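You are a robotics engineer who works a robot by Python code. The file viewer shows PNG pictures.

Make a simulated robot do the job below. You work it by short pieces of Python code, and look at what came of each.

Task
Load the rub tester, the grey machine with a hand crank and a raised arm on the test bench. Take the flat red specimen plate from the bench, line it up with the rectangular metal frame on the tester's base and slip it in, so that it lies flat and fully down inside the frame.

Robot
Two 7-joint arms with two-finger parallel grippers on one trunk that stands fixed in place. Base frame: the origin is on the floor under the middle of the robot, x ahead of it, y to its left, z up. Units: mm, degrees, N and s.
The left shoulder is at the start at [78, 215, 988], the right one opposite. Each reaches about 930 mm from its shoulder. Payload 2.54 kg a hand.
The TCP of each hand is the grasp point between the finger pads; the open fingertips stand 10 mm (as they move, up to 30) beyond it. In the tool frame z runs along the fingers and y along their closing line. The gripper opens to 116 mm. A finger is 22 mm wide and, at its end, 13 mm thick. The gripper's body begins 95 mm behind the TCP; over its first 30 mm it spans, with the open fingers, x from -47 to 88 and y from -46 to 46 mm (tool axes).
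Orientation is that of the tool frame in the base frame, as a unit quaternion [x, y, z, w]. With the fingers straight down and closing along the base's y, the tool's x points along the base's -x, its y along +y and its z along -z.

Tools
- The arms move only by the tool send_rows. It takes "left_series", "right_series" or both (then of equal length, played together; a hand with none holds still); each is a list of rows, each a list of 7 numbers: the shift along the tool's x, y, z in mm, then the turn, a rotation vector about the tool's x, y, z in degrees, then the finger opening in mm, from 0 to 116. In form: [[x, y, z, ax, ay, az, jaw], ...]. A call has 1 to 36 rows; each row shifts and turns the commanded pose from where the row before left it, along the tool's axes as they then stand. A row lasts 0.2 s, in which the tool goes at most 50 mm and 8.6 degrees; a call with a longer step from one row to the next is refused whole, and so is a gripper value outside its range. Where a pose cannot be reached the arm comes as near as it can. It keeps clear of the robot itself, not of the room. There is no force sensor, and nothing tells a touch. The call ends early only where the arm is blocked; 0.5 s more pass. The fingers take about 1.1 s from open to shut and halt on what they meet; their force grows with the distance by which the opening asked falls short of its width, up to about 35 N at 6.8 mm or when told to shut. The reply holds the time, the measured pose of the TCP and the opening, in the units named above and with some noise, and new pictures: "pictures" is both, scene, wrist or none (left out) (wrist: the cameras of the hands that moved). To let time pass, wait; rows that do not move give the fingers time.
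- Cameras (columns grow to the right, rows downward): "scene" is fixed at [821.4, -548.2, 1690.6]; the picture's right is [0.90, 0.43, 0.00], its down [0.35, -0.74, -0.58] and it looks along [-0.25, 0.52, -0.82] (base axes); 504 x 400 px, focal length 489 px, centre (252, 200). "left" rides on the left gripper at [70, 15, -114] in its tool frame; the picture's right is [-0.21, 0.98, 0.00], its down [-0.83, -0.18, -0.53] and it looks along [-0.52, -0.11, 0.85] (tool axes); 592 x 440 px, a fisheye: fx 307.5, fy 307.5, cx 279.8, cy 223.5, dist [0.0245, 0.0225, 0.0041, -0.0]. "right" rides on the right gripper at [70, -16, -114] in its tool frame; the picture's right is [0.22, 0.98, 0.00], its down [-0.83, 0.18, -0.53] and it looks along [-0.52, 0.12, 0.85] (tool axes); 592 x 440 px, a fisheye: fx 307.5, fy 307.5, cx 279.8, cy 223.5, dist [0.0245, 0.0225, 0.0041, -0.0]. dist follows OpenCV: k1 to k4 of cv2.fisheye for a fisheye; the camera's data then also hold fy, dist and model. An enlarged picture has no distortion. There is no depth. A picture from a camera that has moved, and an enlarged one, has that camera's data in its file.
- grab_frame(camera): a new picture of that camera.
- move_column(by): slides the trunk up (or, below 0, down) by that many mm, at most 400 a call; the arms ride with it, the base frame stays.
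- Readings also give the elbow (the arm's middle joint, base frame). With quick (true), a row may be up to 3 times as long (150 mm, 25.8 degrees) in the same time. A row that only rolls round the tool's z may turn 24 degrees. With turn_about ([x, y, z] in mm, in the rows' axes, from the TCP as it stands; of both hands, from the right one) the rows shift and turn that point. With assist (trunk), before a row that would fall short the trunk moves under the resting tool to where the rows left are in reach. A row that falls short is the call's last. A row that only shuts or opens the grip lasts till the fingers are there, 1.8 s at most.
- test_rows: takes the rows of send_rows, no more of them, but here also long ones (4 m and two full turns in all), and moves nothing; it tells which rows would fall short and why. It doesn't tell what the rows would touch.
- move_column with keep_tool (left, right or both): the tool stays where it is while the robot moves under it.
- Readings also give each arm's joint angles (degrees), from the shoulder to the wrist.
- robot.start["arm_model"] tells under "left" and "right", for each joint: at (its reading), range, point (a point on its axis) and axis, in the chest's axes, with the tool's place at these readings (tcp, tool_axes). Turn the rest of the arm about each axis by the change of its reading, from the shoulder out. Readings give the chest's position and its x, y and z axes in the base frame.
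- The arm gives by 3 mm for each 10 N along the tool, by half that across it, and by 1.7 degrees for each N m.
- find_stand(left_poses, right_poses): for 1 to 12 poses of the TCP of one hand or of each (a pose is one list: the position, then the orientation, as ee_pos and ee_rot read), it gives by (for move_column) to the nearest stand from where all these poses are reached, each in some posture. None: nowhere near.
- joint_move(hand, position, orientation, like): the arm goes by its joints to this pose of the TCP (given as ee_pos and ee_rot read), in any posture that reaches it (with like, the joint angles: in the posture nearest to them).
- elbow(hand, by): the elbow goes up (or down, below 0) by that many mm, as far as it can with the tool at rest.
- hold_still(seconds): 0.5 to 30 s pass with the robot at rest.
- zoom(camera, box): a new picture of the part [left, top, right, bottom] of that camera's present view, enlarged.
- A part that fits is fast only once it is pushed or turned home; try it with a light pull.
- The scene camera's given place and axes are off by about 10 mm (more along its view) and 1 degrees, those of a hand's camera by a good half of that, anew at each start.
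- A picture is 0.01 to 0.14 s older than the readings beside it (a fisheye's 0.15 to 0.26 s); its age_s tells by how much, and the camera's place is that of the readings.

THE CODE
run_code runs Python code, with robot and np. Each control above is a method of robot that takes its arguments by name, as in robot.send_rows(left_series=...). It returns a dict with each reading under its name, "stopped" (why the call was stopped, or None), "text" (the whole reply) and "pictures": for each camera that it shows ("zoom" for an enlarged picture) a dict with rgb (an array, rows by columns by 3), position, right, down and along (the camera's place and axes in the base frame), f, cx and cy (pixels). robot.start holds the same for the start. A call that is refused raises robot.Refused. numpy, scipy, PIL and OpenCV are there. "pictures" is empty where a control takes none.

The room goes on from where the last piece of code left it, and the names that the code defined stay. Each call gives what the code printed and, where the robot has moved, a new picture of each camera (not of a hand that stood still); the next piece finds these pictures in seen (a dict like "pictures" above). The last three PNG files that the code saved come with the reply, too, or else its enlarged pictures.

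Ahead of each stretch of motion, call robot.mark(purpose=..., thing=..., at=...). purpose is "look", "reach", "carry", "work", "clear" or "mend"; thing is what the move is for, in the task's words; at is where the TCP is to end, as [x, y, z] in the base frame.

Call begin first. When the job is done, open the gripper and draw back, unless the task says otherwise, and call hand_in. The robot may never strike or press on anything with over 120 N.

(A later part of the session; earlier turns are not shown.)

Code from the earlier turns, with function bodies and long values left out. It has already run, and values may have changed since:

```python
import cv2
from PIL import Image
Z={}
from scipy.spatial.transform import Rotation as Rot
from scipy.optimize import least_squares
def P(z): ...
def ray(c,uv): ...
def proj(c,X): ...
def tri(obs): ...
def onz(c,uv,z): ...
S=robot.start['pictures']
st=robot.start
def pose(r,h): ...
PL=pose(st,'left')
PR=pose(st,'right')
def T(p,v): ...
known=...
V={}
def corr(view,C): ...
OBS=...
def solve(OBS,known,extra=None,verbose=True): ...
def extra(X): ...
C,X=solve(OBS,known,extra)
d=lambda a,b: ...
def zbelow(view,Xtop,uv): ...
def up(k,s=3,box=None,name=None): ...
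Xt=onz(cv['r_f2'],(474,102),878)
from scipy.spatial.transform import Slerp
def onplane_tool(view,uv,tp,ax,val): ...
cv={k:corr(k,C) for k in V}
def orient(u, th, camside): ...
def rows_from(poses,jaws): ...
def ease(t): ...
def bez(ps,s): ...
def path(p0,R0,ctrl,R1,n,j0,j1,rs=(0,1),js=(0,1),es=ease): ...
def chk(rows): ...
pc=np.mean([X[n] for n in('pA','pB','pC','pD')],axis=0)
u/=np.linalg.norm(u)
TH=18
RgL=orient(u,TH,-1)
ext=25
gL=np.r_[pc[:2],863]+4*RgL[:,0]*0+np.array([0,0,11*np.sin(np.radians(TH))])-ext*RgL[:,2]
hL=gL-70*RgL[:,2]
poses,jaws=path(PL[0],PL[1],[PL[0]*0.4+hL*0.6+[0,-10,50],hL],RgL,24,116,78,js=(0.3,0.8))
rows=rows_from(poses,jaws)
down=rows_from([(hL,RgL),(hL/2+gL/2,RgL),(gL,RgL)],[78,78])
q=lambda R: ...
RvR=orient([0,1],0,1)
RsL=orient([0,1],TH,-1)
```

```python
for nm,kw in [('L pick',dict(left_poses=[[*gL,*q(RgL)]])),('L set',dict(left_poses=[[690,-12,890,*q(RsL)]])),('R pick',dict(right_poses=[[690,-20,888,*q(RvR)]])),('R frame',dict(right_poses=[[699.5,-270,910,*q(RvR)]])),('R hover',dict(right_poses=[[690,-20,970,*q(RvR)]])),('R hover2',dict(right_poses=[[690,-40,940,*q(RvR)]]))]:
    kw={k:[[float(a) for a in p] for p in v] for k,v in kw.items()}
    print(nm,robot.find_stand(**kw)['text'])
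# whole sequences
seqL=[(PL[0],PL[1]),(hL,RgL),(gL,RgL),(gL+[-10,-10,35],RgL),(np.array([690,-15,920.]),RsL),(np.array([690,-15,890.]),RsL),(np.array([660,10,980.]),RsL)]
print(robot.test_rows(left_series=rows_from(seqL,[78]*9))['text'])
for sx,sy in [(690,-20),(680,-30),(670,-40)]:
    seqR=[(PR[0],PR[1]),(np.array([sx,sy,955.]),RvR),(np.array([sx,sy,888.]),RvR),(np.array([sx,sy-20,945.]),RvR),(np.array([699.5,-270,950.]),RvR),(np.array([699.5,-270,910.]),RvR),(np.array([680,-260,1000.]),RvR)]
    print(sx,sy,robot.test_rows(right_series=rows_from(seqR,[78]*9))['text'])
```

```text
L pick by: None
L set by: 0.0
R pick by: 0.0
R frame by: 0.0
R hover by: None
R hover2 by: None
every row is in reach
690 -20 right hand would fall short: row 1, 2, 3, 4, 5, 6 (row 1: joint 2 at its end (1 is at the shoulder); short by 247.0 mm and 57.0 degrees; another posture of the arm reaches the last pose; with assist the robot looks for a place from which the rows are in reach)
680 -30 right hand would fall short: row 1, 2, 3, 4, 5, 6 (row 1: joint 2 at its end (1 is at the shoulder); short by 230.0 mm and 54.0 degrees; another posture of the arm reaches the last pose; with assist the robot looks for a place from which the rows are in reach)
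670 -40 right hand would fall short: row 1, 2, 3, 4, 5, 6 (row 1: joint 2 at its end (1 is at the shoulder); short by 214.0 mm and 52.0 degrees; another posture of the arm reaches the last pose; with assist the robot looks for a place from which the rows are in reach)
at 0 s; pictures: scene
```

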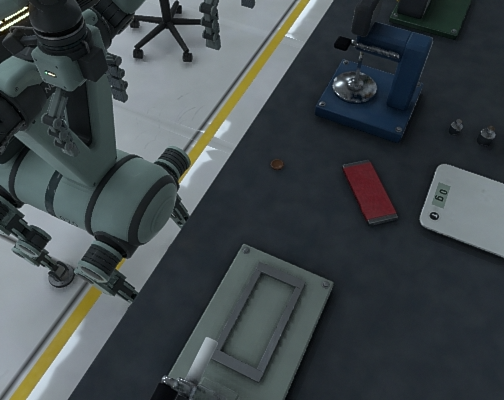

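```python
AM=st['arm_model'];chest=np.array(st['chest position'])
def fk(h,qq,chest=chest):
    m=AM[h];R=np.eye(3);t=np.zeros(3);pts=[]
    for i in range(7):
        a=np.array(m['axis'][i]);a=a/np.linalg.norm(a);p=np.array(m['point'][i])
        pts.append(R@p+t+chest)
        Ri=Rot.from_rotvec(a*np.radians(qq[i]-m['at'][i])).as_matrix()
        t=t+R@(p-Ri@p);R=R@Ri
    return R@np.array(m['tcp'])+t+chest,R@np.array(m['tool_axes']).T,np.array(pts)
def ik(h,p,R,q0,w=0.02,chest=chest):
    rg=np.array(AM[h]['range'])
    def f(x):
        a,b,_=fk(h,x,chest);return np.r_[a-p,200*Rot.from_matrix(b@R.T).as_rotvec(),w*(x-q0)]
    s=least_squares(f,np.clip(q0,rg[:,0]+1,rg[:,1]-1),bounds=(rg[:,0]+.5,rg[:,1]-.5))
    return s.x,np.linalg.norm(s.fun[:6])
qR0=np.array(st['right_joint angles']);qL0=np.array(st['left_joint angles'])
print(fk('right',qR0)[:2])
rng=np.random.default_rng(0);rg=np.array(AM['right']['range'])
tgt=np.array([680,-40,950.])
sols=[]
for i in range(60):
    x,e=ik('right',tgt,RvR,rng.uniform(rg[:,0],rg[:,1]),w=0.002)
    if e<1: sols.append(x)
def sweep(h,a,b):
    p0=fk(h,a)[0];p1=fk(h,b)[0];d=(p1-p0)/np.linalg.norm(p1-p0);ps=np.array([fk(h,a+(b-a)*s)[0] for s in np.linspace(0,1,30)])
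    s=np.clip((ps-p0)@d,0,np.linalg.norm(p1-p0));dev=np.linalg.norm(ps-p0-np.outer(s,d),axis=1)
    return round(dev.max()),ps.min(0).round(),ps.max(0).round()
for x in sorted(sols,key=lambda x:np.abs(x-qR0).sum()): print(x.round(),fk('right',x)[2][3].round(),sweep('right',qR0,x))
```

```text
(array([ 368.73, -173.46, 1117.92]), array([[-1.,  0.,  0.],
       [ 0.,  1., -0.],
       [-0., -0., -1.]]))
[109.   6. -92.  43. -77. 104. -52.] [ 410. -230. 1101.] (356, array([ 369., -491.,  873.]), array([ 680.,  -40., 1150.]))
[105.   6. -83.  43. -86. 107. -51.] [ 415. -229. 1084.] (367, array([ 369., -501.,  870.]), array([ 680.,  -40., 1152.]))
[100.   4. -69.  43. -99. 112. -51.] [ 421. -223. 1059.] (385, array([ 369., -517.,  864.]), array([ 680.,  -40., 1155.]))
[  99.    4.  -65.   43. -103.  114.  -51.] [ 423. -220. 1052.] (390, array([ 369., -522.,  862.]), array([ 681.,  -40., 1156.]))
[  98.    3.  -63.   43. -105.  114.  -52.] [ 423. -218. 1049.] (393, array([ 369., -525.,  861.]), array([ 681.,  -40., 1157.]))
[  98.    3.  -63.   43. -105.  114.  -52.] [ 423. -218. 1049.] (393, array([ 369., -525.,  861.]), array([ 681.,  -40., 1157.]))
[111.   6. -98.  43. -71. 101. -52.] [ 406. -229. 1112.] (349, array([ 369., -485.,  874.]), array([ 680.,  -40., 1149.]))
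[ 112.    5. -100.   43.  -69.  100.  -52.] [ 404. -228. 1116.] (346, array([ 369., -482.,  874.]), array([ 680.,  -40., 1149.]))
[ 113.    5. -104.   43.  -66.   99.  -53.] [ 402. -227. 1123.] (342, array([ 369., -478.,  874.]), array([ 680.,  -40., 1148.]))
[ 114.    5. -107.   43.  -63.   98.  -54.] [ 400. -225. 1128.] (338, array([ 369., -475.,  875.]), array([ 680.,  -40., 1147.]))
[ 126.   -4. -146.   43.  -25.   88.  -64.] [ 369. -180. 1181.] (298, array([ 369., -436.,  855.]), array([ 680.,  -29., 1139.]))
[ 126.   -4. -146.   43.  -24.   88.  -65.] [ 369. -179. 1182.] (297, array([ 369., -436.,  854.]), array([ 680.,  -28., 1139.]))
[  98.    3.  -63.   43.   75. -114.  128.] [ 423. -218. 1049.] (643, array([ 369., -743.,  894.]), array([ 857.,  -40., 1393.]))
[  98.    3.  -63.   43.   75. -114.  128.] [ 423. -218. 1049.] (643, array([ 369., -743.,  894.]), array([ 857.,  -40., 1393.]))
[  98.    3.  -63.   43.   75. -114.  128.] [ 423. -218. 1049.] (643, array([ 369., -743.,  894.]), array([ 857.,  -40., 1393.]))
[  98.    3.  -63.   43.   75. -114.  128.] [ 423. -218. 1049.] (643, array([ 369., -743.,  894.]), array([ 857.,  -40., 1393.]))
[ 103.    5.  -77.   43.   88. -109.  129.] [ 418. -227. 1073.] (623, array([ 369., -716.,  896.]), array([ 862.,  -40., 1380.]))
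[ 106.    6.  -84.   43.   95. -107.  129.] [ 415. -229. 1086.] (613, array([ 369., -701.,  895.]), array([ 864.,  -40., 1372.]))
[ 110.    6.  -95.   43.  106. -102.  128.] [ 408. -229. 1106.] (598, array([ 369., -683.,  892.]), array([ 869.,  -40., 1361.]))
[ 110.    6.  -96.   43.  107. -102.  128.] [ 407. -229. 1108.] (597, array([ 369., -681.,  891.]), array([ 869.,  -40., 1360.]))
[ 111.    6.  -97.   43.  108. -102.  128.] [ 406. -229. 1111.] (595, array([ 369., -678.,  890.]), array([ 870.,  -40., 1358.]))
[ 117.    4. -116.   43.  125.  -95.  125.] [ 393. -219. 1143.] (567, array([ 369., -647.,  874.]), array([ 872.,  -40., 1339.]))
[ 120.    2. -123.   43.  132.  -93.  123.] [ 387. -212. 1154.] (559, array([ 369., -636.,  864.]), array([ 873.,  -40., 1332.]))
at 0 s; pictures: none, as the robot has not moved
```

```python
def tcp_for(contact,R,ext,cs=-1):
    # contact: lowest fingertip corner (mid between the fingers); the low side is tool -x when the camera is on top
    return np.array(contact,float)+11*R[:,0]-ext*R[:,2]
TH=22;RgL=orient(u,TH,-1)
gL=tcp_for(np.r_[pc[:2]+6*u[:2],863],RgL,25);hL=gL-70*RgL[:,2]
RsL=orient([0,1],TH,-1)
for th2 in (45,48,50,52,55,58):
    R2=orient([0,1],th2,-1)
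    s1=tcp_for([699.5,-45+6,863],RsL,25);s2=tcp_for([699.5,-45,863],R2,25);f=tcp_for([699.5,-270,885],R2,25)
    seq=[(PL[0],PL[1]),(hL,RgL),(gL,RgL),(gL+[-10,-10,20],RgL),(s1+[0,0,20],RsL),(s1,RsL),(s2,R2),(s2+[0,0,45],R2),(f+[0,0,25],R2),(f,R2),(f+[8,-8,0],R2),(f+[-20,40,70],R2)]
    w=f-235*R2[:,2]
    print(th2,f,w,np.linalg.norm(w-[78,215,989]).round(),robot.test_rows(left_series=rows_from(seq,[78]*20))['text'])
    x=qL0
    for i,(p,R) in enumerate(seq[1:]):
        x,e=ik('left',p,R,x if i else np.array([110,0,-100,40,-60,90,-30.]))
        if th2==55: print('   ',x.round(),round(e,1),fk('left',x)[2][3].round())
print('column',[onz(cv['s_blue'],uv,889) for uv in [(257,287),(310,296)]])
```

```text
45 [ 699.5  -260.1   910.46] [ 699.5   -93.93 1076.63] 700.0 left hand would fall short: row 8, 9, 10 (row 8: joint 2, 4 at its end (1 is at the shoulder); short by 27.0 mm and 0.0 degrees; another posture of the arm reaches the last pose; with assist the robot looks for a place from which the rows are in reach)
48 [ 699.5  -258.78  909.9 ] [ 699.5   -84.14 1067.15] 694.0 left hand would fall short: row 8, 9, 10 (row 8: joint 2 at its end (1 is at the shoulder); short by 15.0 mm and 0.0 degrees; another posture of the arm reaches the last pose; with assist the robot looks for a place from which the rows are in reach)
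50 [ 699.5  -257.92  909.5 ] [ 699.5   -77.9  1060.55] 691.0 left hand would fall short: row 8, 10 (row 8: joint 2, 4 at its end (1 is at the shoulder); short by 6.0 mm and 0.0 degrees; another posture of the arm reaches the last pose; with assist the robot looks for a place from which the rows are in reach)
52 [ 699.5  -257.07  909.06] [ 699.5   -71.89 1053.74] 688.0 left hand would fall short: row 10 (row 10: joint 2 at its end (1 is at the shoulder); short by 7.0 mm and 0.0 degrees; another posture of the arm reaches the last pose; with assist the robot looks for a place from which the rows are in reach)
55 [ 699.5  -255.83  908.35] [ 699.5   -63.33 1043.14] 683.0 every row is in reach
    [ 111.   17. -102.   45.  -64.   80.  -22.] 0.0 [ 397.  301. 1107.]
    [ 105.   15. -103.   43.  -65.   74.  -23.] 0.0 [ 410.  285. 1076.]
    [ 107.   15. -103.   46.  -65.   75.  -20.] 0.0 [ 407.  287. 1088.]
    [105.   6. -96.  42. -60.  85. -53.] 0.0 [ 417.  232. 1076.]
    [103.   7. -96.  44. -60.  83. -53.] 0.0 [ 419.  237. 1067.]
    [ 89.  23. -81.  57. -48.  67. -64.] 0.0 [408. 334. 986.]
    [ 93.  22. -81.  56. -47.  70. -61.] 0.0 [ 409.  330. 1008.]
    [ 96. -14. -82.  21. -48.  67. -62.] 0.0 [ 412.  113. 1025.]
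    [ 93. -12. -82.  24. -48.  65. -62.] 0.0 [ 415.  121. 1011.]
    [ 94. -21. -81.   7. -47.  70. -69.] 1.7 [ 396.   71. 1016.]
    [ 99.  -1. -82.  42. -48.  64. -52.] 0.0 [ 423.  190. 1045.]
58 [ 699.5  -254.63  907.58] [ 699.5   -55.34 1032.11] 679.0 every row is in reach
column [array([744.42, 294.39, 889.  ]), array([787.24, 303.63, 889.  ])]
at 0 s; pictures: scene
```

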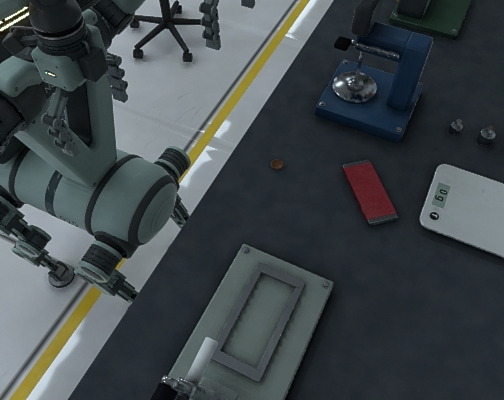

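```python
TH=19;RgL=orient(u,TH,-1)
gL=tcp_for(np.r_[pc[:2]+7*u[:2],863],RgL,25);hL=gL-55*RgL[:,2]
poses,jaws=path(PL[0],PL[1],[PL[0]*0.35+hL*0.65+[0,-15,45],hL],RgL,24,116,78,js=(0.3,0.8))
rows=rows_from(poses,jaws);chk(rows)
t=robot.test_rows(left_series=rows+rows_from([(hL,RgL),(gL,RgL)],[78]))['text'];print(t,gL,hL)
if 'every row is in reach' in t:
    robot.mark(purpose='reach',thing='red specimen plate',at=[float(a) for a in gL])
    r=robot.send_rows(left_series=rows);print(r['text'])
    cmd=(hL,RgL)
```

```text
24 rows, max step 21.6 7.6
every row is in reach [776.71  78.27 890.22] [765.06  91.87 942.22]
clock: 5.3
left_ee_pos: [765.8, 92.8, 943.7]
left_ee_rot: [0.896, -0.413, 0.15, 0.067]
left_width: 78.7
left_joint angles: [116.0, 10.1, -124.6, 38.2, -42.8, 76.7, -28.8]
left_elbow: [393.6, 259.2, 1134.3]
right_ee_pos: [368.8, -174.6, 1116.9]
right_ee_rot: [0.001, 1.0, 0.0, 0.001]
right_width: 116.0
right_joint angles: [-13.7, 140.8, 56.6, 101.8, -33.4, 102.6, -128.5]
right_elbow: [154.3, -420.1, 1259.9]
left joints allow a turn about the tool's z of: [140.0, -200.0]
trunk travel left (down, up): [-225.0, 64.0]
chest position: [47.6, -0.1, 989.3]
chest axes: [[1.0, 0.0, 0.0], [0.0, 1.0, 0.0001], [0.0, -0.0001, 1.0]]
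at 5 s; pictures: scene, left
```

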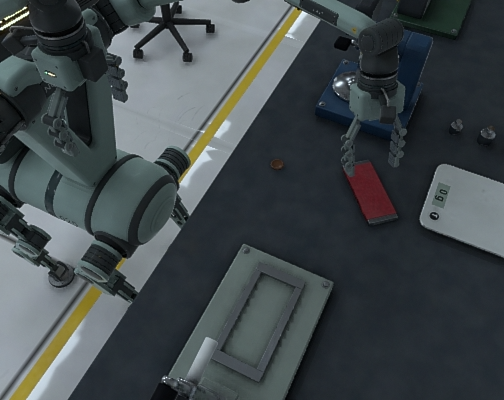

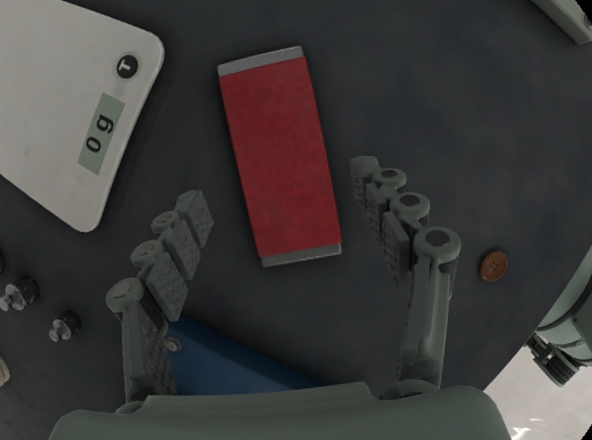

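```python
def cam_tool(c,cam='left'):
    # tool pose implied by the nominal camera pose of a picture
    return None
P1=pose(r,'left')
def addzoom(name,cam,box,tp):
    Z[name]=robot.zoom(camera=cam,box=box);V[name]=(P(Z[name]),cam,tp);c=P(Z[name]);print(name,c['position'],c['f'],c['cx'],c['cy'])
V['L1']=(seen['left'],'left',P1);print(seen['left']['position'],T(P1,[70,15,-114]))
addzoom('l1_plate','left',[160,35,400,285],P1)
addzoom('l1_tips','left',[150,120,410,290],P1)
addzoom('s1_f','scene',[325,100,425,190],None)
```

```text
[ 772.    62.  1074.6] [ 773.06   60.47 1074.17]
l1_plate [ 772.    62.  1074.6] 628.0 295.3 458.2
l1_tips [ 772.    62.  1074.6] 637.6 295.3 339.5
s1_f [ 821.4 -548.2 1690.6] 2171.9 -294.7 444.4
at 5 s; pictures: 048_zoom.png, 049_zoom.png, 050_zoom.png
```

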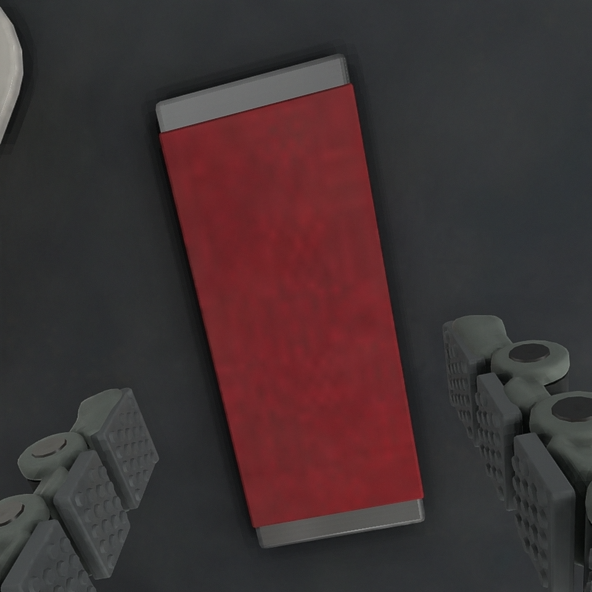

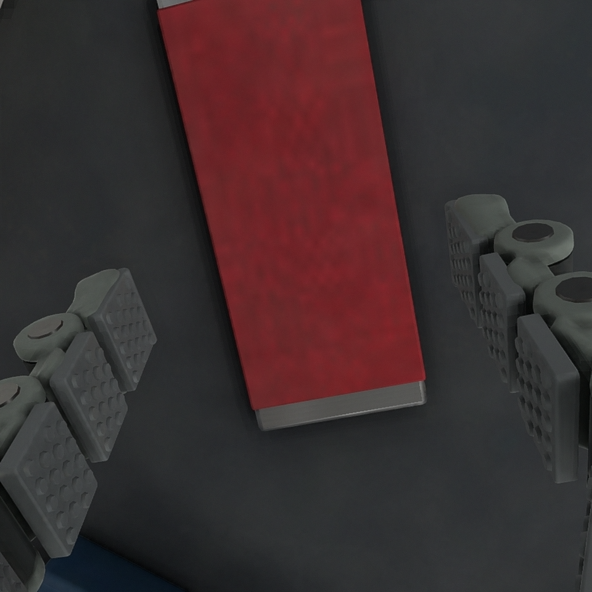

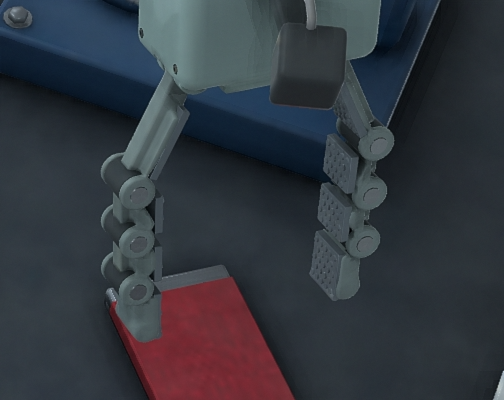

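```python
At=np.array([[-0.2136,0.9769,0],[-0.8255,-0.1805,-0.5347],[-0.5224,-0.1142,0.845]]).T
uu,_,vt=np.linalg.svd(At);At=uu@vt
def tool_from_cam(c):
    c=P(c);A=np.array([c['right'],c['down'],c['along']]).T;uu,_,vt=np.linalg.svd(A);R=uu@vt@At.T
    return np.array(c['position'])-R@np.array([70,15.3,-114]),R
for c,tp in [(S['left'],PL),(seen['left'],P1),(seen['left'],cmd)]:
    a=tool_from_cam(c);print(a[0],a[0]-tp[0],np.degrees(Rot.from_matrix(a[1]@tp[1].T).as_rotvec()))
g=robot.grab_frame(camera='left');print(g['text'],g['pictures']['left']['position'],g['pictures']['left']['along'],seen['left']['along'])
def save(k,boxes,s=5,name='up.png'):
    im=P(Z[k])['rgb'] if isinstance(k,str) else k;tiles=[]
    for (cx,cy) in boxes:
        h=30;pad=cv2.copyMakeBorder(im,h,h,h,h,cv2.BORDER_CONSTANT)
        t=cv2.resize(pad[cy:cy+2*h,cx:cx+2*h],None,fx=s,fy=s,interpolation=cv2.INTER_CUBIC)
        t=np.clip((t/255.)**0.6*255,0,255).astype(np.uint8).copy()
        cv2.drawMarker(t,(h*s,h*s),(0,255,0),cv2.MARKER_CROSS,11,1);cv2.putText(t,f'{cx},{cy}',(3,14),0,.5,(255,255,0),1);tiles.append(t)
    while len(tiles)%4: tiles.append(np.zeros_like(tiles[0]))
    Image.fromarray(np.vstack([np.hstack(tiles[i:i+4]) for i in range(0,len(tiles),4)])).save(name)
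save('l1_plate',[(160,134),(353,85),(423,497),(253,527),(130,389),(159,459),(444,323),(447,396)])
```

```text
[ 472.56   87.   1162.42] [0.36 0.3  1.12] [-0.   -0.05 -0.  ]
[765.15  94.22 944.04] [-0.65  1.42  0.34] [-0.13 -0.07 -0.02]
[765.15  94.22 944.04] [0.09 2.36 1.82] [ 0.08 -0.18 -0.06]
taken [ 772.    62.  1074.6] [-0.05  0.24 -0.97] [-0.05  0.24 -0.97]
at 5 s; pictures: up.png
```

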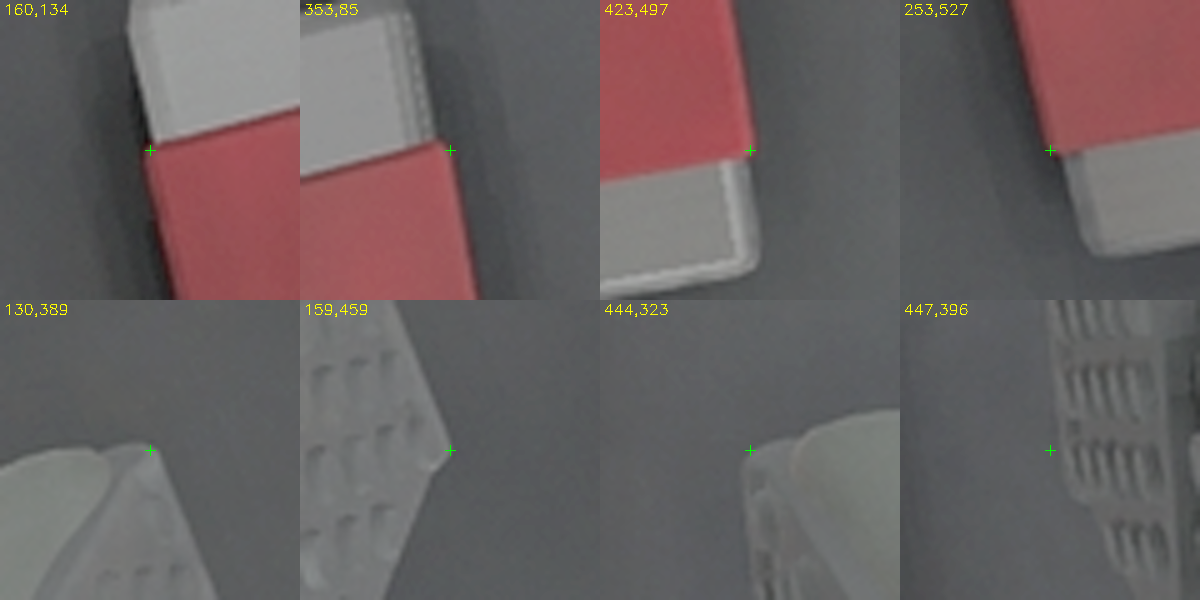

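```python
PLc=tool_from_cam(S['left']);P1c=tool_from_cam(seen['left'])
for n,uv in [('pC',(159,133)),('pD',(352,83)),('pA',(424,497)),('pB',(253.5,528))]: OBS[n].append(('l1_plate',uv))
OBS['coin'].append(('L1',(494,266)));OBS['btn'].append(('L1',(127,66)));OBS['bl2'].append(('L1',(173,344)))
known=[(k,uv,(PLc if tp is PL else tp),v) for k,uv,tp,v in known]
def kn2(e,w=78.4):
    return [('l1_plate',(131,388),P1c,(11,-w/2,e)),('l1_plate',(159,460),P1c,(-11,-w/2,e)),('l1_plate',(443,324),P1c,(11,w/2,e)),('l1_plate',(450,404),P1c,(-11,w/2,e)),
      ('s1_f',(309,274),P1c,(-11,-w/2,e)),('s1_f',(331,300),P1c,(11,-w/2,e))]
C,X=solve(OBS,known,extra)
print('plate',d('pA','pB'),d('pC','pD'),d('pA','pD'),d('pB','pC')) if callable(d) else None
for k,uv,tp,v in kn2(0):
    print(k,uv,'x fixed',onplane_tool(k,uv,tp,0,v[0]),'y fixed',onplane_tool(k,uv,tp,1,v[1]))
for k,uv,tp,v in known[:4]:
    print(k,uv,'x fixed',onplane_tool(k,uv,tp,0,v[0]),'y fixed',onplane_tool(k,uv,tp,1,v[1]))
cv={k:corr(k,C) for k in V}
for a,b in [((131,388),(331,300)),((159,460),(309,274))]:
    x,e=tri([(cv['l1_plate'],a),(cv['s1_f'],b)]);print(P1c[1].T@(x-P1c[0]),e)
```

```text
cost 21.805964955247887
scene [ 3.88  9.11 13.81 -0.88 -0.65 -0.58] [3.89 3.39 2.14 0.21 0.23 0.11]
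right [-2.04 -4.88  8.38  0.89  0.21 -0.37] [0.62 0.58 0.87 0.11 0.09 0.13]
left [ 1.5   1.23 -5.46 -0.38 -0.3   0.08] [0.74 0.58 0.86 0.09 0.11 0.16]
pA [714.   105.64 870.14] [0.4  0.41 1.08] [[0.6, -0.0], [0.1, 0.4], [-1.6, -0.6], [-0.7, 1.0]]
pB [760.02 144.99 870.07] [0.47 0.45 1.12] [[-0.9, -0.1], [0.2, 0.6], [0.6, 0.2], [0.3, -0.9]]
pC [845.92  44.73 870.22] [0.63 0.56 1.16] [[-0.3, 2.0], [0.5, -0.0], [2.3, 0.4], [1.1, -0.5]]
pD [800.2    5.51 870.15] [0.58 0.48 1.12] [[-0.3, 0.2], [0.8, 0.2], [-0.7, -0.2], [-0.5, -0.1]]
fA [ 654.18 -175.56  884.75] [0.8  0.65 1.15] [[-0.1, -0.4], [-0.6, 0.7]]
fB [ 743.98 -175.12  884.9 ] [0.92 0.63 1.15] [[0.4, -0.1], [-0.9, -0.1], [0.1, -0.9]]
fC [ 745.11 -364.96  884.88] [1.38 0.87 1.18] [[0.3, -0.1], [-0.3, -0.8]]
iA [ 666.17 -192.04  884.9 ] [0.85 0.66 1.16] [[0.4, -0.0], [-0.2, -1.1]]
iB [ 732.49 -192.31  884.78] [0.95 0.68 1.17] [[-0.0, -0.3], [-0.6, 0.3]]
iC [ 733.16 -347.68  884.77] [1.32 0.85 1.18] [[-0.3, -0.0], [0.1, 1.0]]
iD [ 666.78 -348.02  884.87] [1.2  0.87 1.17] [[0.4, -0.1], [-0.5, -0.8]]
b1 [ 777.12 -161.56  880.4 ] [1.08 0.72 1.2 ] [[0.3, -0.1], [0.3, -0.3], [-0.3, 0.2]]
b2 [ 621.1  -162.07  880.41] [0.73 0.65 1.19] [[-0.1, 0.2], [0.3, 0.2]]
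bl1 [610.97 398.21 891.79] [0.99 1.13 1.38] [[0.9, -0.3], [0.0, -0.7], [-0.8, -0.2]]
bl2 [786.77 241.45 891.65] [0.83 0.85 1.35] [[0.1, -0.4], [-0.6, 0.7], [-0.2, -0.5], [-0.2, 1.4]]
coin [583.83  59.7  862.37] [0.64 0.65 1.21] [[-0.1, 0.4], [-0.1, 0.3], [0.7, -0.3], [-0.0, 0.1]]
btn [913.61  65.12 877.95] [1.17 0.79 1.56] [[-0.1, -0.0], [0.2, -0.4], [-0.1, 0.5], [-0.4, -0.1]]
plate 60.548925350615434 60.24419164696322 132.12422738211168 132.03205273384563
l1_plate (131, 388) x fixed [ 11.   -39.76  24.95] y fixed [ 11.59 -39.2   23.54]
l1_plate (159, 460) x fixed [-11.   -39.82  24.4 ] y fixed [-10.1  -39.2   22.84]
l1_plate (443, 324) x fixed [11.   39.4  24.79] y fixed [11.54 39.2  23.51]
l1_plate (450, 404) x fixed [-11.    39.13  24.72] y fixed [-11.26  39.2   25.17]
s1_f (309, 274) x fixed [-11.   -39.92  25.5 ] y fixed [ -9.69 -39.2   24.55]
s1_f (331, 300) x fixed [ 11.   -39.64  25.74] y fixed [ 11.79 -39.2   25.15]
l_tipR (80, 168) x fixed [11.   58.31 10.8 ] y fixed [11.45 58.    9.82]
l_tipR (80, 290) x fixed [-11.    57.87  10.07] y fixed [-11.27  58.    10.49]
l_tipL (360, 108) x fixed [ 11.   -58.9   10.71] y fixed [ 11.72 -58.     9.17]
l_tipL (427, 240) x fixed [-11.   -58.5    9.99] y fixed [-10.46 -58.     9.14]
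[ 10.46 -40.1   26.15] [0.1, 0.1]
[-12.11 -40.56  26.32] [0.0, 0.0]
at 5 s; pictures: none, as the robot has not moved
```

```python
def extw(w): return 10-32.3+np.sqrt(52.1**2-(40.9-(116-w)/2)**2)
pc=np.mean([X[n] for n in('pA','pB','pC','pD')],axis=0)
u=(X['pA']+X['pB']-X['pC']-X['pD']);u[2]=0;u/=np.linalg.norm(u);print(pc,u,extw(78.4),extw(58))
Xt=onz(cv['l_plate'],(366,106),869.5);print('metal thickness',zbelow('l_plate',Xt,(362,88)))
Xt=onz(cv['r_plate'],(438,180),869.5);print('metal thickness',zbelow('r_plate',Xt,(428,159)))
RgL=orient(u,TH,-1);EXT=28.3
gL=tcp_for(np.r_[pc[:2]+7*u[:2],862.8],RgL,EXT)
cur=P1c;print(gL,cur[0])
poses,jaws=path(cur[0],cur[1],[gL],RgL,6,78,72,js=(0,0.3))
jaws=[72]*6
rows=rows_from(poses,jaws)+[[0,0,0,0,0,0,72],[0,0,0,0,0,0,50]];chk(rows)
robot.mark(purpose='reach',thing='red specimen plate',at=[float(a) for a in gL])
r=robot.send_rows(left_series=rows);print(r['text'])
```

```text
[780.03  75.22 870.14] [-0.65  0.76  0.  ] 24.880504448341796 28.422775949271553
metal thickness (np.float64(-9.1), np.float64(0.2))
metal thickness (np.float64(-9.5), np.float64(2.0))
[776.25  79.63 893.14] [765.15  94.22 944.04]
8 rows, max step 12.2 0.1
clock: 7.7
left_ee_pos: [778.1, 77.8, 893.1]
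left_ee_rot: [0.896, -0.412, 0.15, 0.067]
left_width: 59.5
left_joint angles: [111.4, 8.4, -124.5, 37.5, -44.1, 72.6, -28.6]
left_elbow: [406.8, 247.2, 1104.7]
right_ee_pos: [368.8, -174.5, 1116.9]
right_ee_rot: [0.001, 1.0, 0.0, 0.001]
right_width: 116.0
right_joint angles: [-13.7, 140.8, 56.5, 101.8, -33.4, 102.6, -128.5]
right_elbow: [154.3, -420.1, 1259.9]
left joints allow a turn about the tool's z of: [140.0, -200.0]
trunk travel left (down, up): [-225.0, 64.0]
chest position: [47.6, -0.0, 989.3]
chest axes: [[1.0, 0.0, 0.0001], [0.0, 1.0, 0.0], [-0.0001, 0.0, 1.0]]
at 8 s; pictures: scene, left
```

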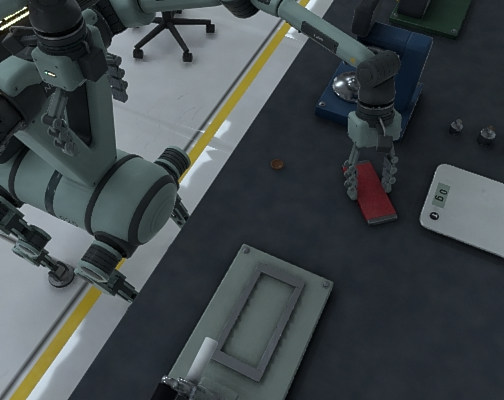

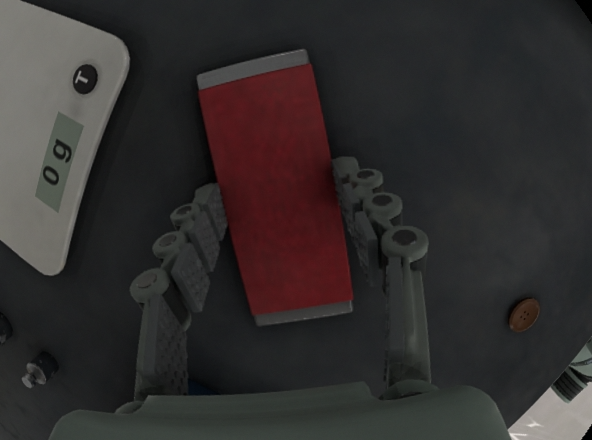

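```python
P2c=tool_from_cam(seen['left']);print(P2c[0],pose(r,'left')[0])
V['L2']=(seen['left'],'left',P2c)
addzoom('l2_plate','left',[140,35,420,340],P2c)
addzoom('s2_f','scene',[330,150,414,230],None)
def cloth_corners(z):
    im=P(z)['rgb'].astype(float);red=im[...,0]/(im.sum(2)+1)
    m=((red>0.44)&(im[...,0]>35)).astype(np.uint8);m=cv2.morphologyEx(m,cv2.MORPH_OPEN,np.ones((3,3)))
    cs,_=cv2.findContours(m,cv2.RETR_EXTERNAL,cv2.CHAIN_APPROX_NONE);c=max(cs,key=cv2.contourArea)
    h=cv2.convexHull(c)
    for eps in np.arange(2,40,1.):
        a=cv2.approxPolyDP(h,eps,True)
        if len(a)==4:break
    a=a[:,0].astype(float);pts=c[:,0].astype(float);cen=a.mean(0);L=[]
    for i in range(4):
        p,q_=a[i],a[(i+1)%4];dd=(q_-p)/np.linalg.norm(q_-p);n=np.array([-dd[1],dd[0]])
        if (p-cen)@n<0:n=-n
        s=(pts-p)@dd/np.linalg.norm(q_-p);sel=pts[(abs((pts-p)@n)<3)&(s>.06)&(s<.94)]
        vx,vy,x0,y0=cv2.fitLine(sel.astype(np.float32),cv2.DIST_HUBER,0,.01,.01).ravel();n2=np.array([-vy,vx]);n2*=np.sign(n2@n)
        L.append((n2,n2@[x0,y0]+0.5))
    out=np.array([np.linalg.solve([L[i-1][0],L[i][0]],[L[i-1][1],L[i][1]]) for i in range(4)])
    top=out[np.argsort(out[:,1])[:2]];bot=out[np.argsort(out[:,1])[2:]]
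    top=top[np.argsort(top[:,0])];bot=bot[np.argsort(bot[:,0])]
    return dict(pC=top[0],pD=top[1],pA=bot[1],pB=bot[0])
print(cloth_corners(Z['l1_plate']));cc=cloth_corners(Z['l2_plate']);print(cc)
MOD=dict(pA=(-30.15,66.05,0),pB=(30.15,66.05,0),pC=(30.15,-66.05,0),pD=(-30.15,-66.05,0))
def plate_pose(view,cc,p0,R0):
    c=corr(view,C)
    def f(x):
        R=Rot.from_rotvec(x[3:]).as_matrix()@R0
        return np.concatenate([proj(c,x[:3]+R@np.array(MOD[n]))[0]-cc[n] for n in MOD])
    s=least_squares(f,np.r_[p0,0,0,0]);R=Rot.from_rotvec(s.x[3:]).as_matrix()@R0
    return s.x[:3],R,np.abs(s.fun).max()
Rp0=np.c_[np.cross(u,[0,0,1]),u,[0,0,1]]
for v,tp in [('l1_plate',P1c),('l2_plate',P2c)]:
    p,R,e=plate_pose(v,cloth_corners(Z[v]),pc,Rp0)
    low=T(tp,[-11,0,EXT])
    print(v,p,np.degrees(Rot.from_matrix(R@Rp0.T).as_rotvec()),e,'low corner in plate frame',R.T@(low-p),'plate in tool',tp[1].T@(p-tp[0]))
```

```text
[776.44  77.02 892.35] [778.1  77.8 893.1]
l2_plate [ 783.4   44.8 1022.9] 506.5 295.4 376.8
s2_f [ 821.4 -548.2 1690.6] 2443.4 -348.0 250.0
{'pC': array([157.6 , 133.29], dtype=float32), 'pD': array([353.14,  82.04], dtype=float32), 'pA': array([424.9 , 497.49], dtype=float32), 'pB': array([251.89, 527.64], dtype=float32)}
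{'pC': array([147.78, 139.47], dtype=float32), 'pD': array([352.86,  87.41], dtype=float32), 'pA': array([422.22, 507.15], dtype=float32), 'pB': array([247.96, 532.53], dtype=float32)}
l1_plate [779.92  75.31 870.99] [-0.   -0.61  0.03] 2.2461478735902176 low corner in plate frame [ 1.57 24.83 42.88] plate in tool [-1.19  1.3  76.87]
l2_plate [779.63  73.5  870.05] [-0.66 -0.84 -0.29] 2.0842610591017774 low corner in plate frame [-0.1   6.07 -7.93] plate in tool [-2.78 -0.08 22.63]
at 8 s; pictures: 054_zoom.png, 055_zoom.png
```

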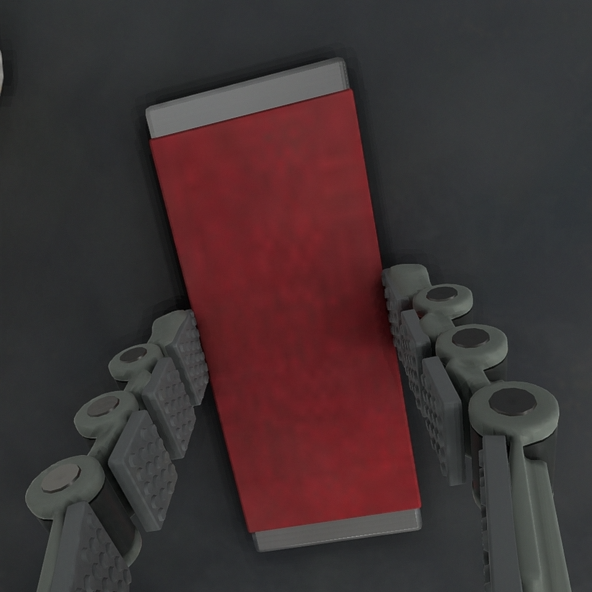

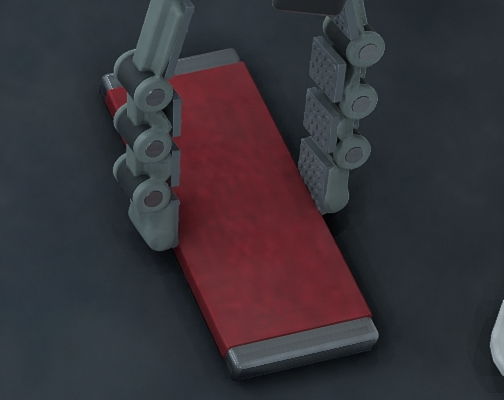

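```python
cur=(np.array([776.7,77.5,892.5]),RgL)
dlt=np.array([-30,-115,0.])
s1=cur[0]+dlt+[0,0,0.2]
poses,jaws=path(cur[0],cur[1],[cur[0]+[0,0,28],s1+[0,0,28],s1],RgL,12,50,50)
rows=rows_from(poses,jaws)+[[0,0,0,0,0,0,50]];chk(rows)
low1=T((s1,RgL),[-11,0,EXT]);TH2=57;R2=orient(u,TH2,-1)
s2=tcp_for(low1-5*u+[0,0,0.5],R2,EXT)
print(robot.test_rows(left_series=rows+rows_from([(s1,RgL),(s2,R2)],[72]))['text'])
robot.mark(purpose='carry',thing='red specimen plate',at=[float(a) for a in s1])
r=robot.send_rows(left_series=rows);print(r['text'])
```

```text
13 rows, max step 20.3 0.0
every row is in reach
clock: 10.5
left_ee_pos: [746.9, -36.4, 893.5]
left_ee_rot: [0.896, -0.413, 0.151, 0.068]
left_width: 59.5
left_joint angles: [112.5, -0.6, -122.7, 40.2, -45.5, 69.9, -17.1]
left_elbow: [406.3, 194.5, 1114.8]
right_ee_pos: [368.7, -174.5, 1117.0]
right_ee_rot: [0.001, 1.0, 0.0, 0.001]
right_width: 116.0
right_joint angles: [-13.7, 140.8, 56.5, 101.8, -33.4, 102.6, -128.5]
right_elbow: [154.3, -420.1, 1259.9]
left joints allow a turn about the tool's z of: [160.0, -190.0]
trunk travel left (down, up): [-225.0, 64.0]
chest position: [47.6, -0.0, 989.3]
chest axes: [[1.0, 0.0, 0.0001], [0.0, 1.0, 0.0], [-0.0001, 0.0, 1.0]]
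at 10 s; pictures: scene, left
```

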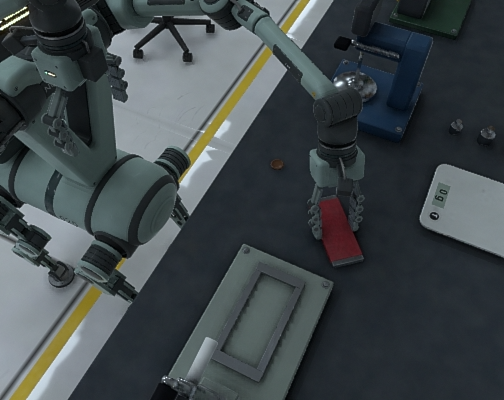

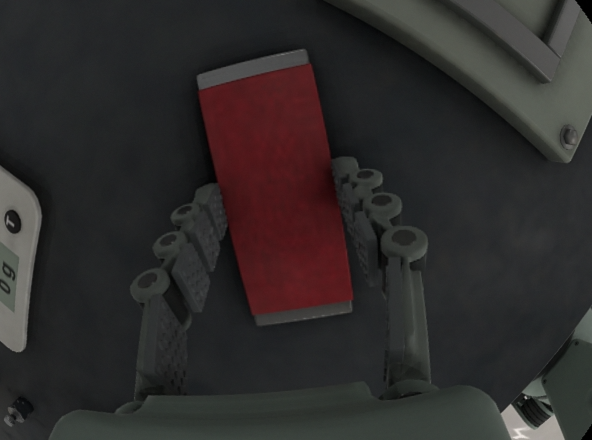

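```python
P3c=tool_from_cam(seen['left']);print(P3c[0],pose(r,'left')[0],s1)
V['L3']=(seen['left'],'left',P3c)
addzoom('l3_plate','left',[140,35,420,340],P3c)
addzoom('l3_frame','left',[470,10,592,180],P3c)
p,R,e=plate_pose('l3_plate',cloth_corners(Z['l3_plate']),pc+dlt,Rp0);print(p,np.degrees(Rot.from_matrix(R@Rp0.T).as_rotvec()),R.T@(T(P3c,[-11,0,EXT])-p))
low2=low1-5*u+[0,0,1.0]
poses=[(s1,RgL),(s1,RgL)];jaws=[72]
n=9
for i in range(1,n+1):
    s=ease(i/n);Ri=orient(u,TH+(TH2-TH)*s,-1)
    poses.append((tcp_for(low1*(1-s)+low2*s+[0,0,3*np.sin(np.pi*s)],Ri,EXT),Ri));jaws.append(72)
rows=rows_from(poses,jaws);chk(rows);s2=poses[-1][0]
print(robot.test_rows(left_series=rows)['text'],low1,low2,s2)
robot.mark(purpose='reach',thing='red specimen plate',at=[float(a) for a in s2])
r=robot.send_rows(left_series=rows);print(r['text'])
cmd=(s2,R2)
P4c=tool_from_cam(seen['left']);V['L4']=(seen['left'],'left',P4c);print(P4c[0])
addzoom('l4_plate','left',[130,0,470,340],P4c)
```

```text
[747.52 -39.03 894.11] [746.9 -36.4 893.5] [746.7 -37.5 892.7]
l3_plate [ 754.5  -71.1 1024.7] 506.5 295.4 376.8
l3_frame [ 754.5  -71.1 1024.7] 298.5 -48.4 640.0
[750.75 -42.58 871.76] [-0.71 -0.8  -0.2 ] [-0.12  6.09 -7.87]
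10 rows, max step 2.6 5.9
every row is in reach [745.93 -36.6  862.36] [749.18 -40.39 863.36] [737.62 -26.93 888.  ]
clock: 13.3
left_ee_pos: [739.6, -27.5, 887.7]
left_ee_rot: [0.798, -0.368, 0.432, 0.2]
left_width: 71.9
left_joint angles: [115.6, 24.8, -125.2, 83.4, -53.2, 14.3, -10.8]
left_elbow: [377.2, 350.6, 1116.6]
right_ee_pos: [368.7, -174.7, 1116.9]
right_ee_rot: [0.001, 1.0, 0.001, 0.001]
right_width: 116.0
right_joint angles: [-13.6, 140.9, 56.6, 101.4, -33.2, 102.9, -128.6]
right_elbow: [155.9, -422.0, 1259.7]
left joints allow a turn about the tool's z of: [170.0, -260.0]
trunk travel left (down, up): [-225.0, 64.0]
chest position: [47.4, -1.5, 985.6]
chest axes: [[1.0, 0.0, 0.0001], [0.0, 1.0, 0.0002], [-0.0001, -0.0002, 1.0]]
[747.52 -39.03 894.11]
l4_plate [ 688.9    7.6 1008.5] 399.8 252.6 405.0
at 13 s; pictures: scene, left, 059_zoom.png, 060_zoom.png, 063_zoom.png
```

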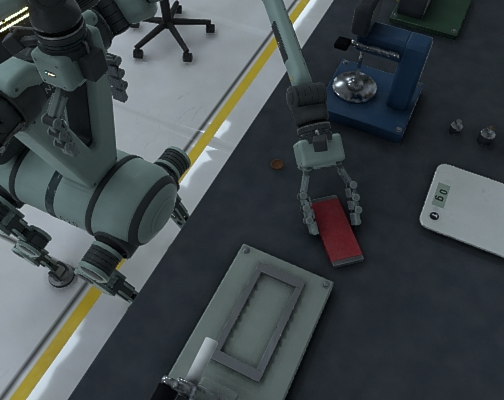

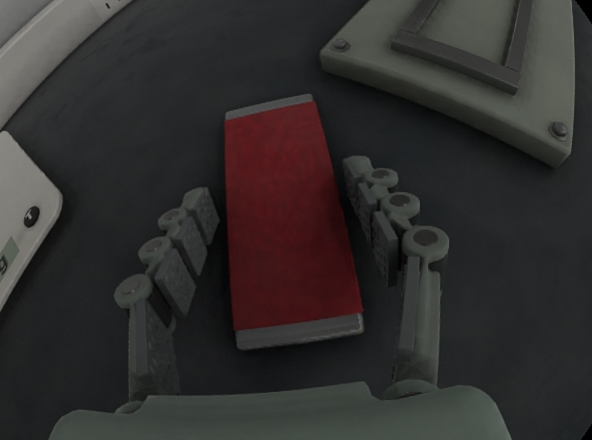

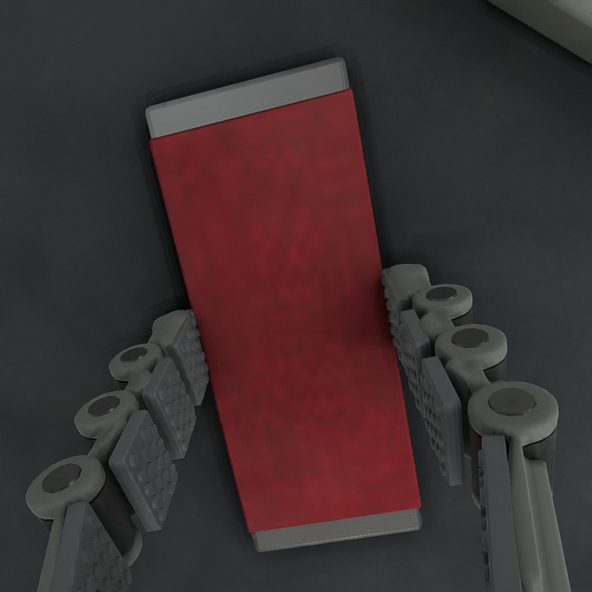

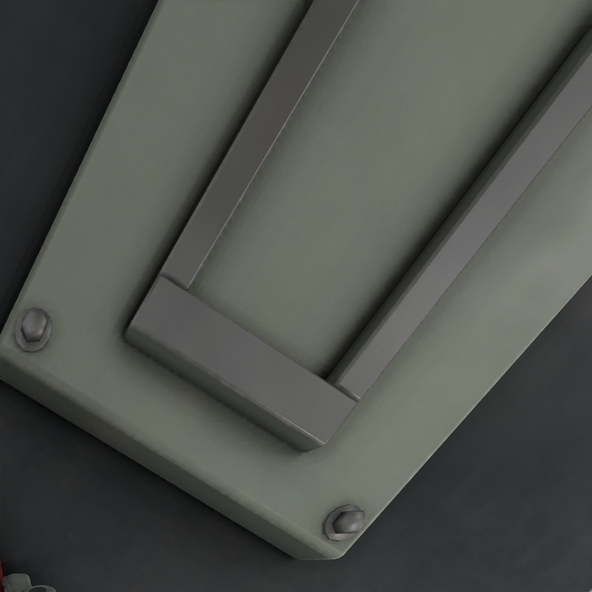

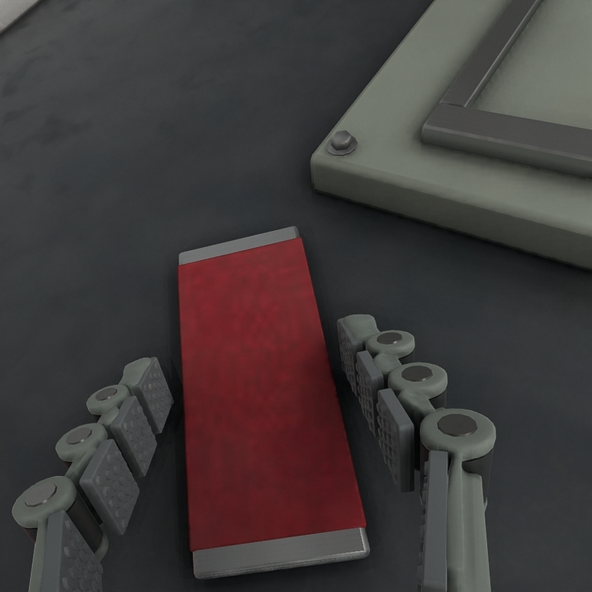

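```python
P4c=tool_from_cam(Z['l4_plate']);V['L4']=(seen['left'],'left',P4c);V['l4_plate']=(P(Z['l4_plate']),'left',P4c)
print(P4c[0],pose(r,'left')[0],s2,np.degrees(Rot.from_matrix(P4c[1]@R2.T).as_rotvec()))
cc=cloth_corners(Z['l4_plate']);print(cc)
p,R,e=plate_pose('l4_plate',cc,pc+dlt,Rp0);print(p,np.degrees(Rot.from_matrix(R@Rp0.T).as_rotvec()),e,'low corner',R.T@(T(P4c,[-11,0,EXT])-p))
cv={k:corr(k,C) for k in V}
print({n:onz(cv['l4_plate'],cc[n],870.3) for n in cc})
print('bolt',onz(cv['l4_plate'],(342,141),880.4),X['b1'])
R3=orient([0,1],TH2,-1)
f=tcp_for([699.7,-269,885],R3,EXT)
for off in ([0,0,0],[6,-6,0]):
    print(robot.test_rows(left_series=rows_from([(s2,R2),(s2+[0,0,45],R2),(f+[0,0,25],R3),(f+off,R3)],[50]*5))['text'])
addzoom('s4_f','scene',[285,185,385,275],None)
```

```text
[737.92 -26.39 887.79] [739.6 -27.5 887.7] [737.62 -26.93 888.  ] [-0.09 -0.04 -0.19]
{'pC': array([175.93, 265.6 ], dtype=float32), 'pD': array([301.62, 236.41], dtype=float32), 'pA': array([366.6 , 525.73], dtype=float32), 'pB': array([189.58, 550.63], dtype=float32)}
[750.4  -41.82 872.23] [ 0.64  0.29 -0.21] 1.4014870795012655 low corner [ 0.48  1.95 -9.08]
{'pC': array([817.77, -72.59, 870.3 ]), 'pD': array([ 770.38, -112.86,  870.3 ]), 'pA': array([684.62, -11.48, 870.3 ]), 'pB': array([731.46,  28.27, 870.3 ])}
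bolt [ 777.87 -164.92  880.4 ] [ 777.12 -161.56  880.4 ]
every row is in reach
every row is in reach
s4_f [ 821.4 -548.2 1690.6] 2171.9 -116.9 66.7
at 13 s; pictures: scene, 067_zoom.png
```

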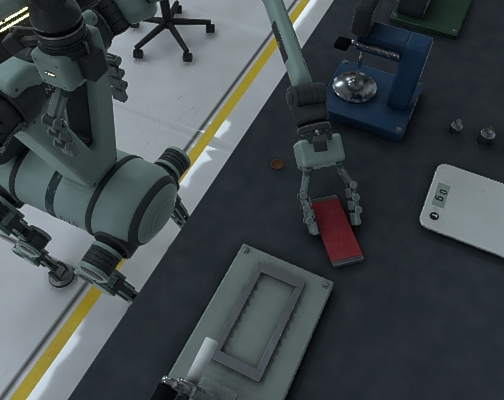

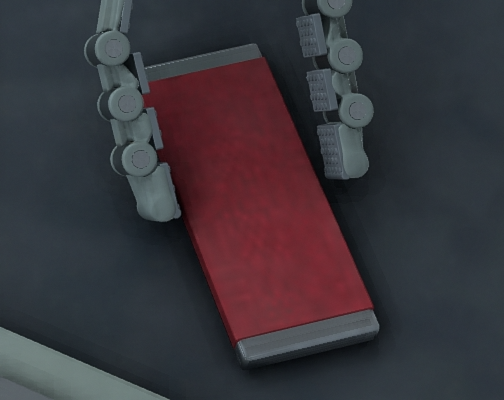

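```python
from scipy.ndimage import map_coordinates
def refine_quad(z,cc):
    im=P(z)['rgb'].astype(float);g=im[...,0]-0.5*(im[...,1]+im[...,2])
    names=['pC','pD','pA','pB'];a=np.array([cc[n] for n in names],float);cen=a.mean(0);L=[]
    for i in range(4):
        p,q_=a[i],a[(i+1)%4];dd=(q_-p)/np.linalg.norm(q_-p);n=np.array([-dd[1],dd[0]])
        if (p-cen)@n<0:n=-n
        pts=[];ts=np.arange(-6,6.01,.25)
        for s in np.linspace(.06,.94,80):
            c=p+(q_-p)*s;xy=c+np.outer(ts,n);v=map_coordinates(g,[xy[:,1],xy[:,0]],order=1,mode='nearest')
            hi=v[:8].mean();lo=v[-6:].mean()
            if hi-lo<12: continue
            k=np.where(v>(hi+lo)/2)[0].max()
            if k<len(ts)-1: pts.append(c+n*(ts[k]+.25*(v[k]-(hi+lo)/2)/(v[k]-v[k+1])))
        vx,vy,x0,y0=cv2.fitLine(np.array(pts,np.float32),cv2.DIST_HUBER,0,.01,.01).ravel();n2=np.array([-vy,vx],float)
        L.append((n2,n2@[x0,y0]))
    return {names[i]:np.linalg.solve([L[i-1][0],L[i][0]],[L[i-1][1],L[i][1]]) for i in range(4)}
CC={v:refine_quad(Z[v],cloth_corners(Z[v])) for v in ['l1_plate','l2_plate','l3_plate','l4_plate']}
for v in CC:
    Q={n:onz(corr(v,C),CC[v][n],870.3) for n in MOD};dd_=lambda a,b:round(np.linalg.norm(Q[a]-Q[b]),1)
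    print(v,CC[v],dd_('pA','pB'),dd_('pC','pD'),dd_('pA','pD'),dd_('pB','pC'))
    p,R,e=plate_pose(v,CC[v],np.mean(list(Q.values()),0),Rp0);tp=V[v][2]
    print('   ',p,np.degrees(Rot.from_matrix(R@Rp0.T).as_rotvec()),round(e,2),'low',R.T@(T(tp,[-11,0,EXT])-p))
save('l4_plate',[(157,358),(173,402),(337,320),(340,363),(342,141),(423,123),(465,107),(177,266)])
```

```text
l1_plate {'pC': array([158.24, 133.55]), 'pD': array([352.38,  82.56]), 'pA': array([423.99, 497.61]), 'pB': array([252.51, 527.45])} 61.2 61.1 132.0 131.8
    [779.98  75.39 870.55] [-0.13 -0.4   0.03] 1.57 low [ 0.88 23.42 42.95]
l2_plate {'pC': array([148.17, 139.7 ]), 'pD': array([352.13,  87.95]), 'pA': array([421.36, 507.25]), 'pB': array([248.36, 532.43])} 60.6 60.8 131.1 131.0
    [779.73  73.57 869.73] [-0.61 -0.64 -0.28] 1.48 low [-0.2   6.05 -7.63]
l3_plate {'pC': array([148.11, 139.7 ]), 'pD': array([352.06,  88.  ]), 'pA': array([421.23, 507.15]), 'pB': array([248.3 , 532.37])} 61.2 61.5 132.6 132.4
    [750.83 -42.5  871.46] [-0.67 -0.69 -0.2 ] 1.47 low [-0.23  6.06 -7.59]
l4_plate {'pC': array([176.85, 265.43]), 'pD': array([301.08, 236.55]), 'pA': array([366.59, 525.8 ]), 'pB': array([189.55, 550.6 ])} 61.4 61.5 132.8 132.7
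    [750.4  -41.85 872.14] [ 0.61  0.37 -0.25] 0.74 low [ 0.51  1.97 -9.  ]
at 13 s; pictures: up.png
```

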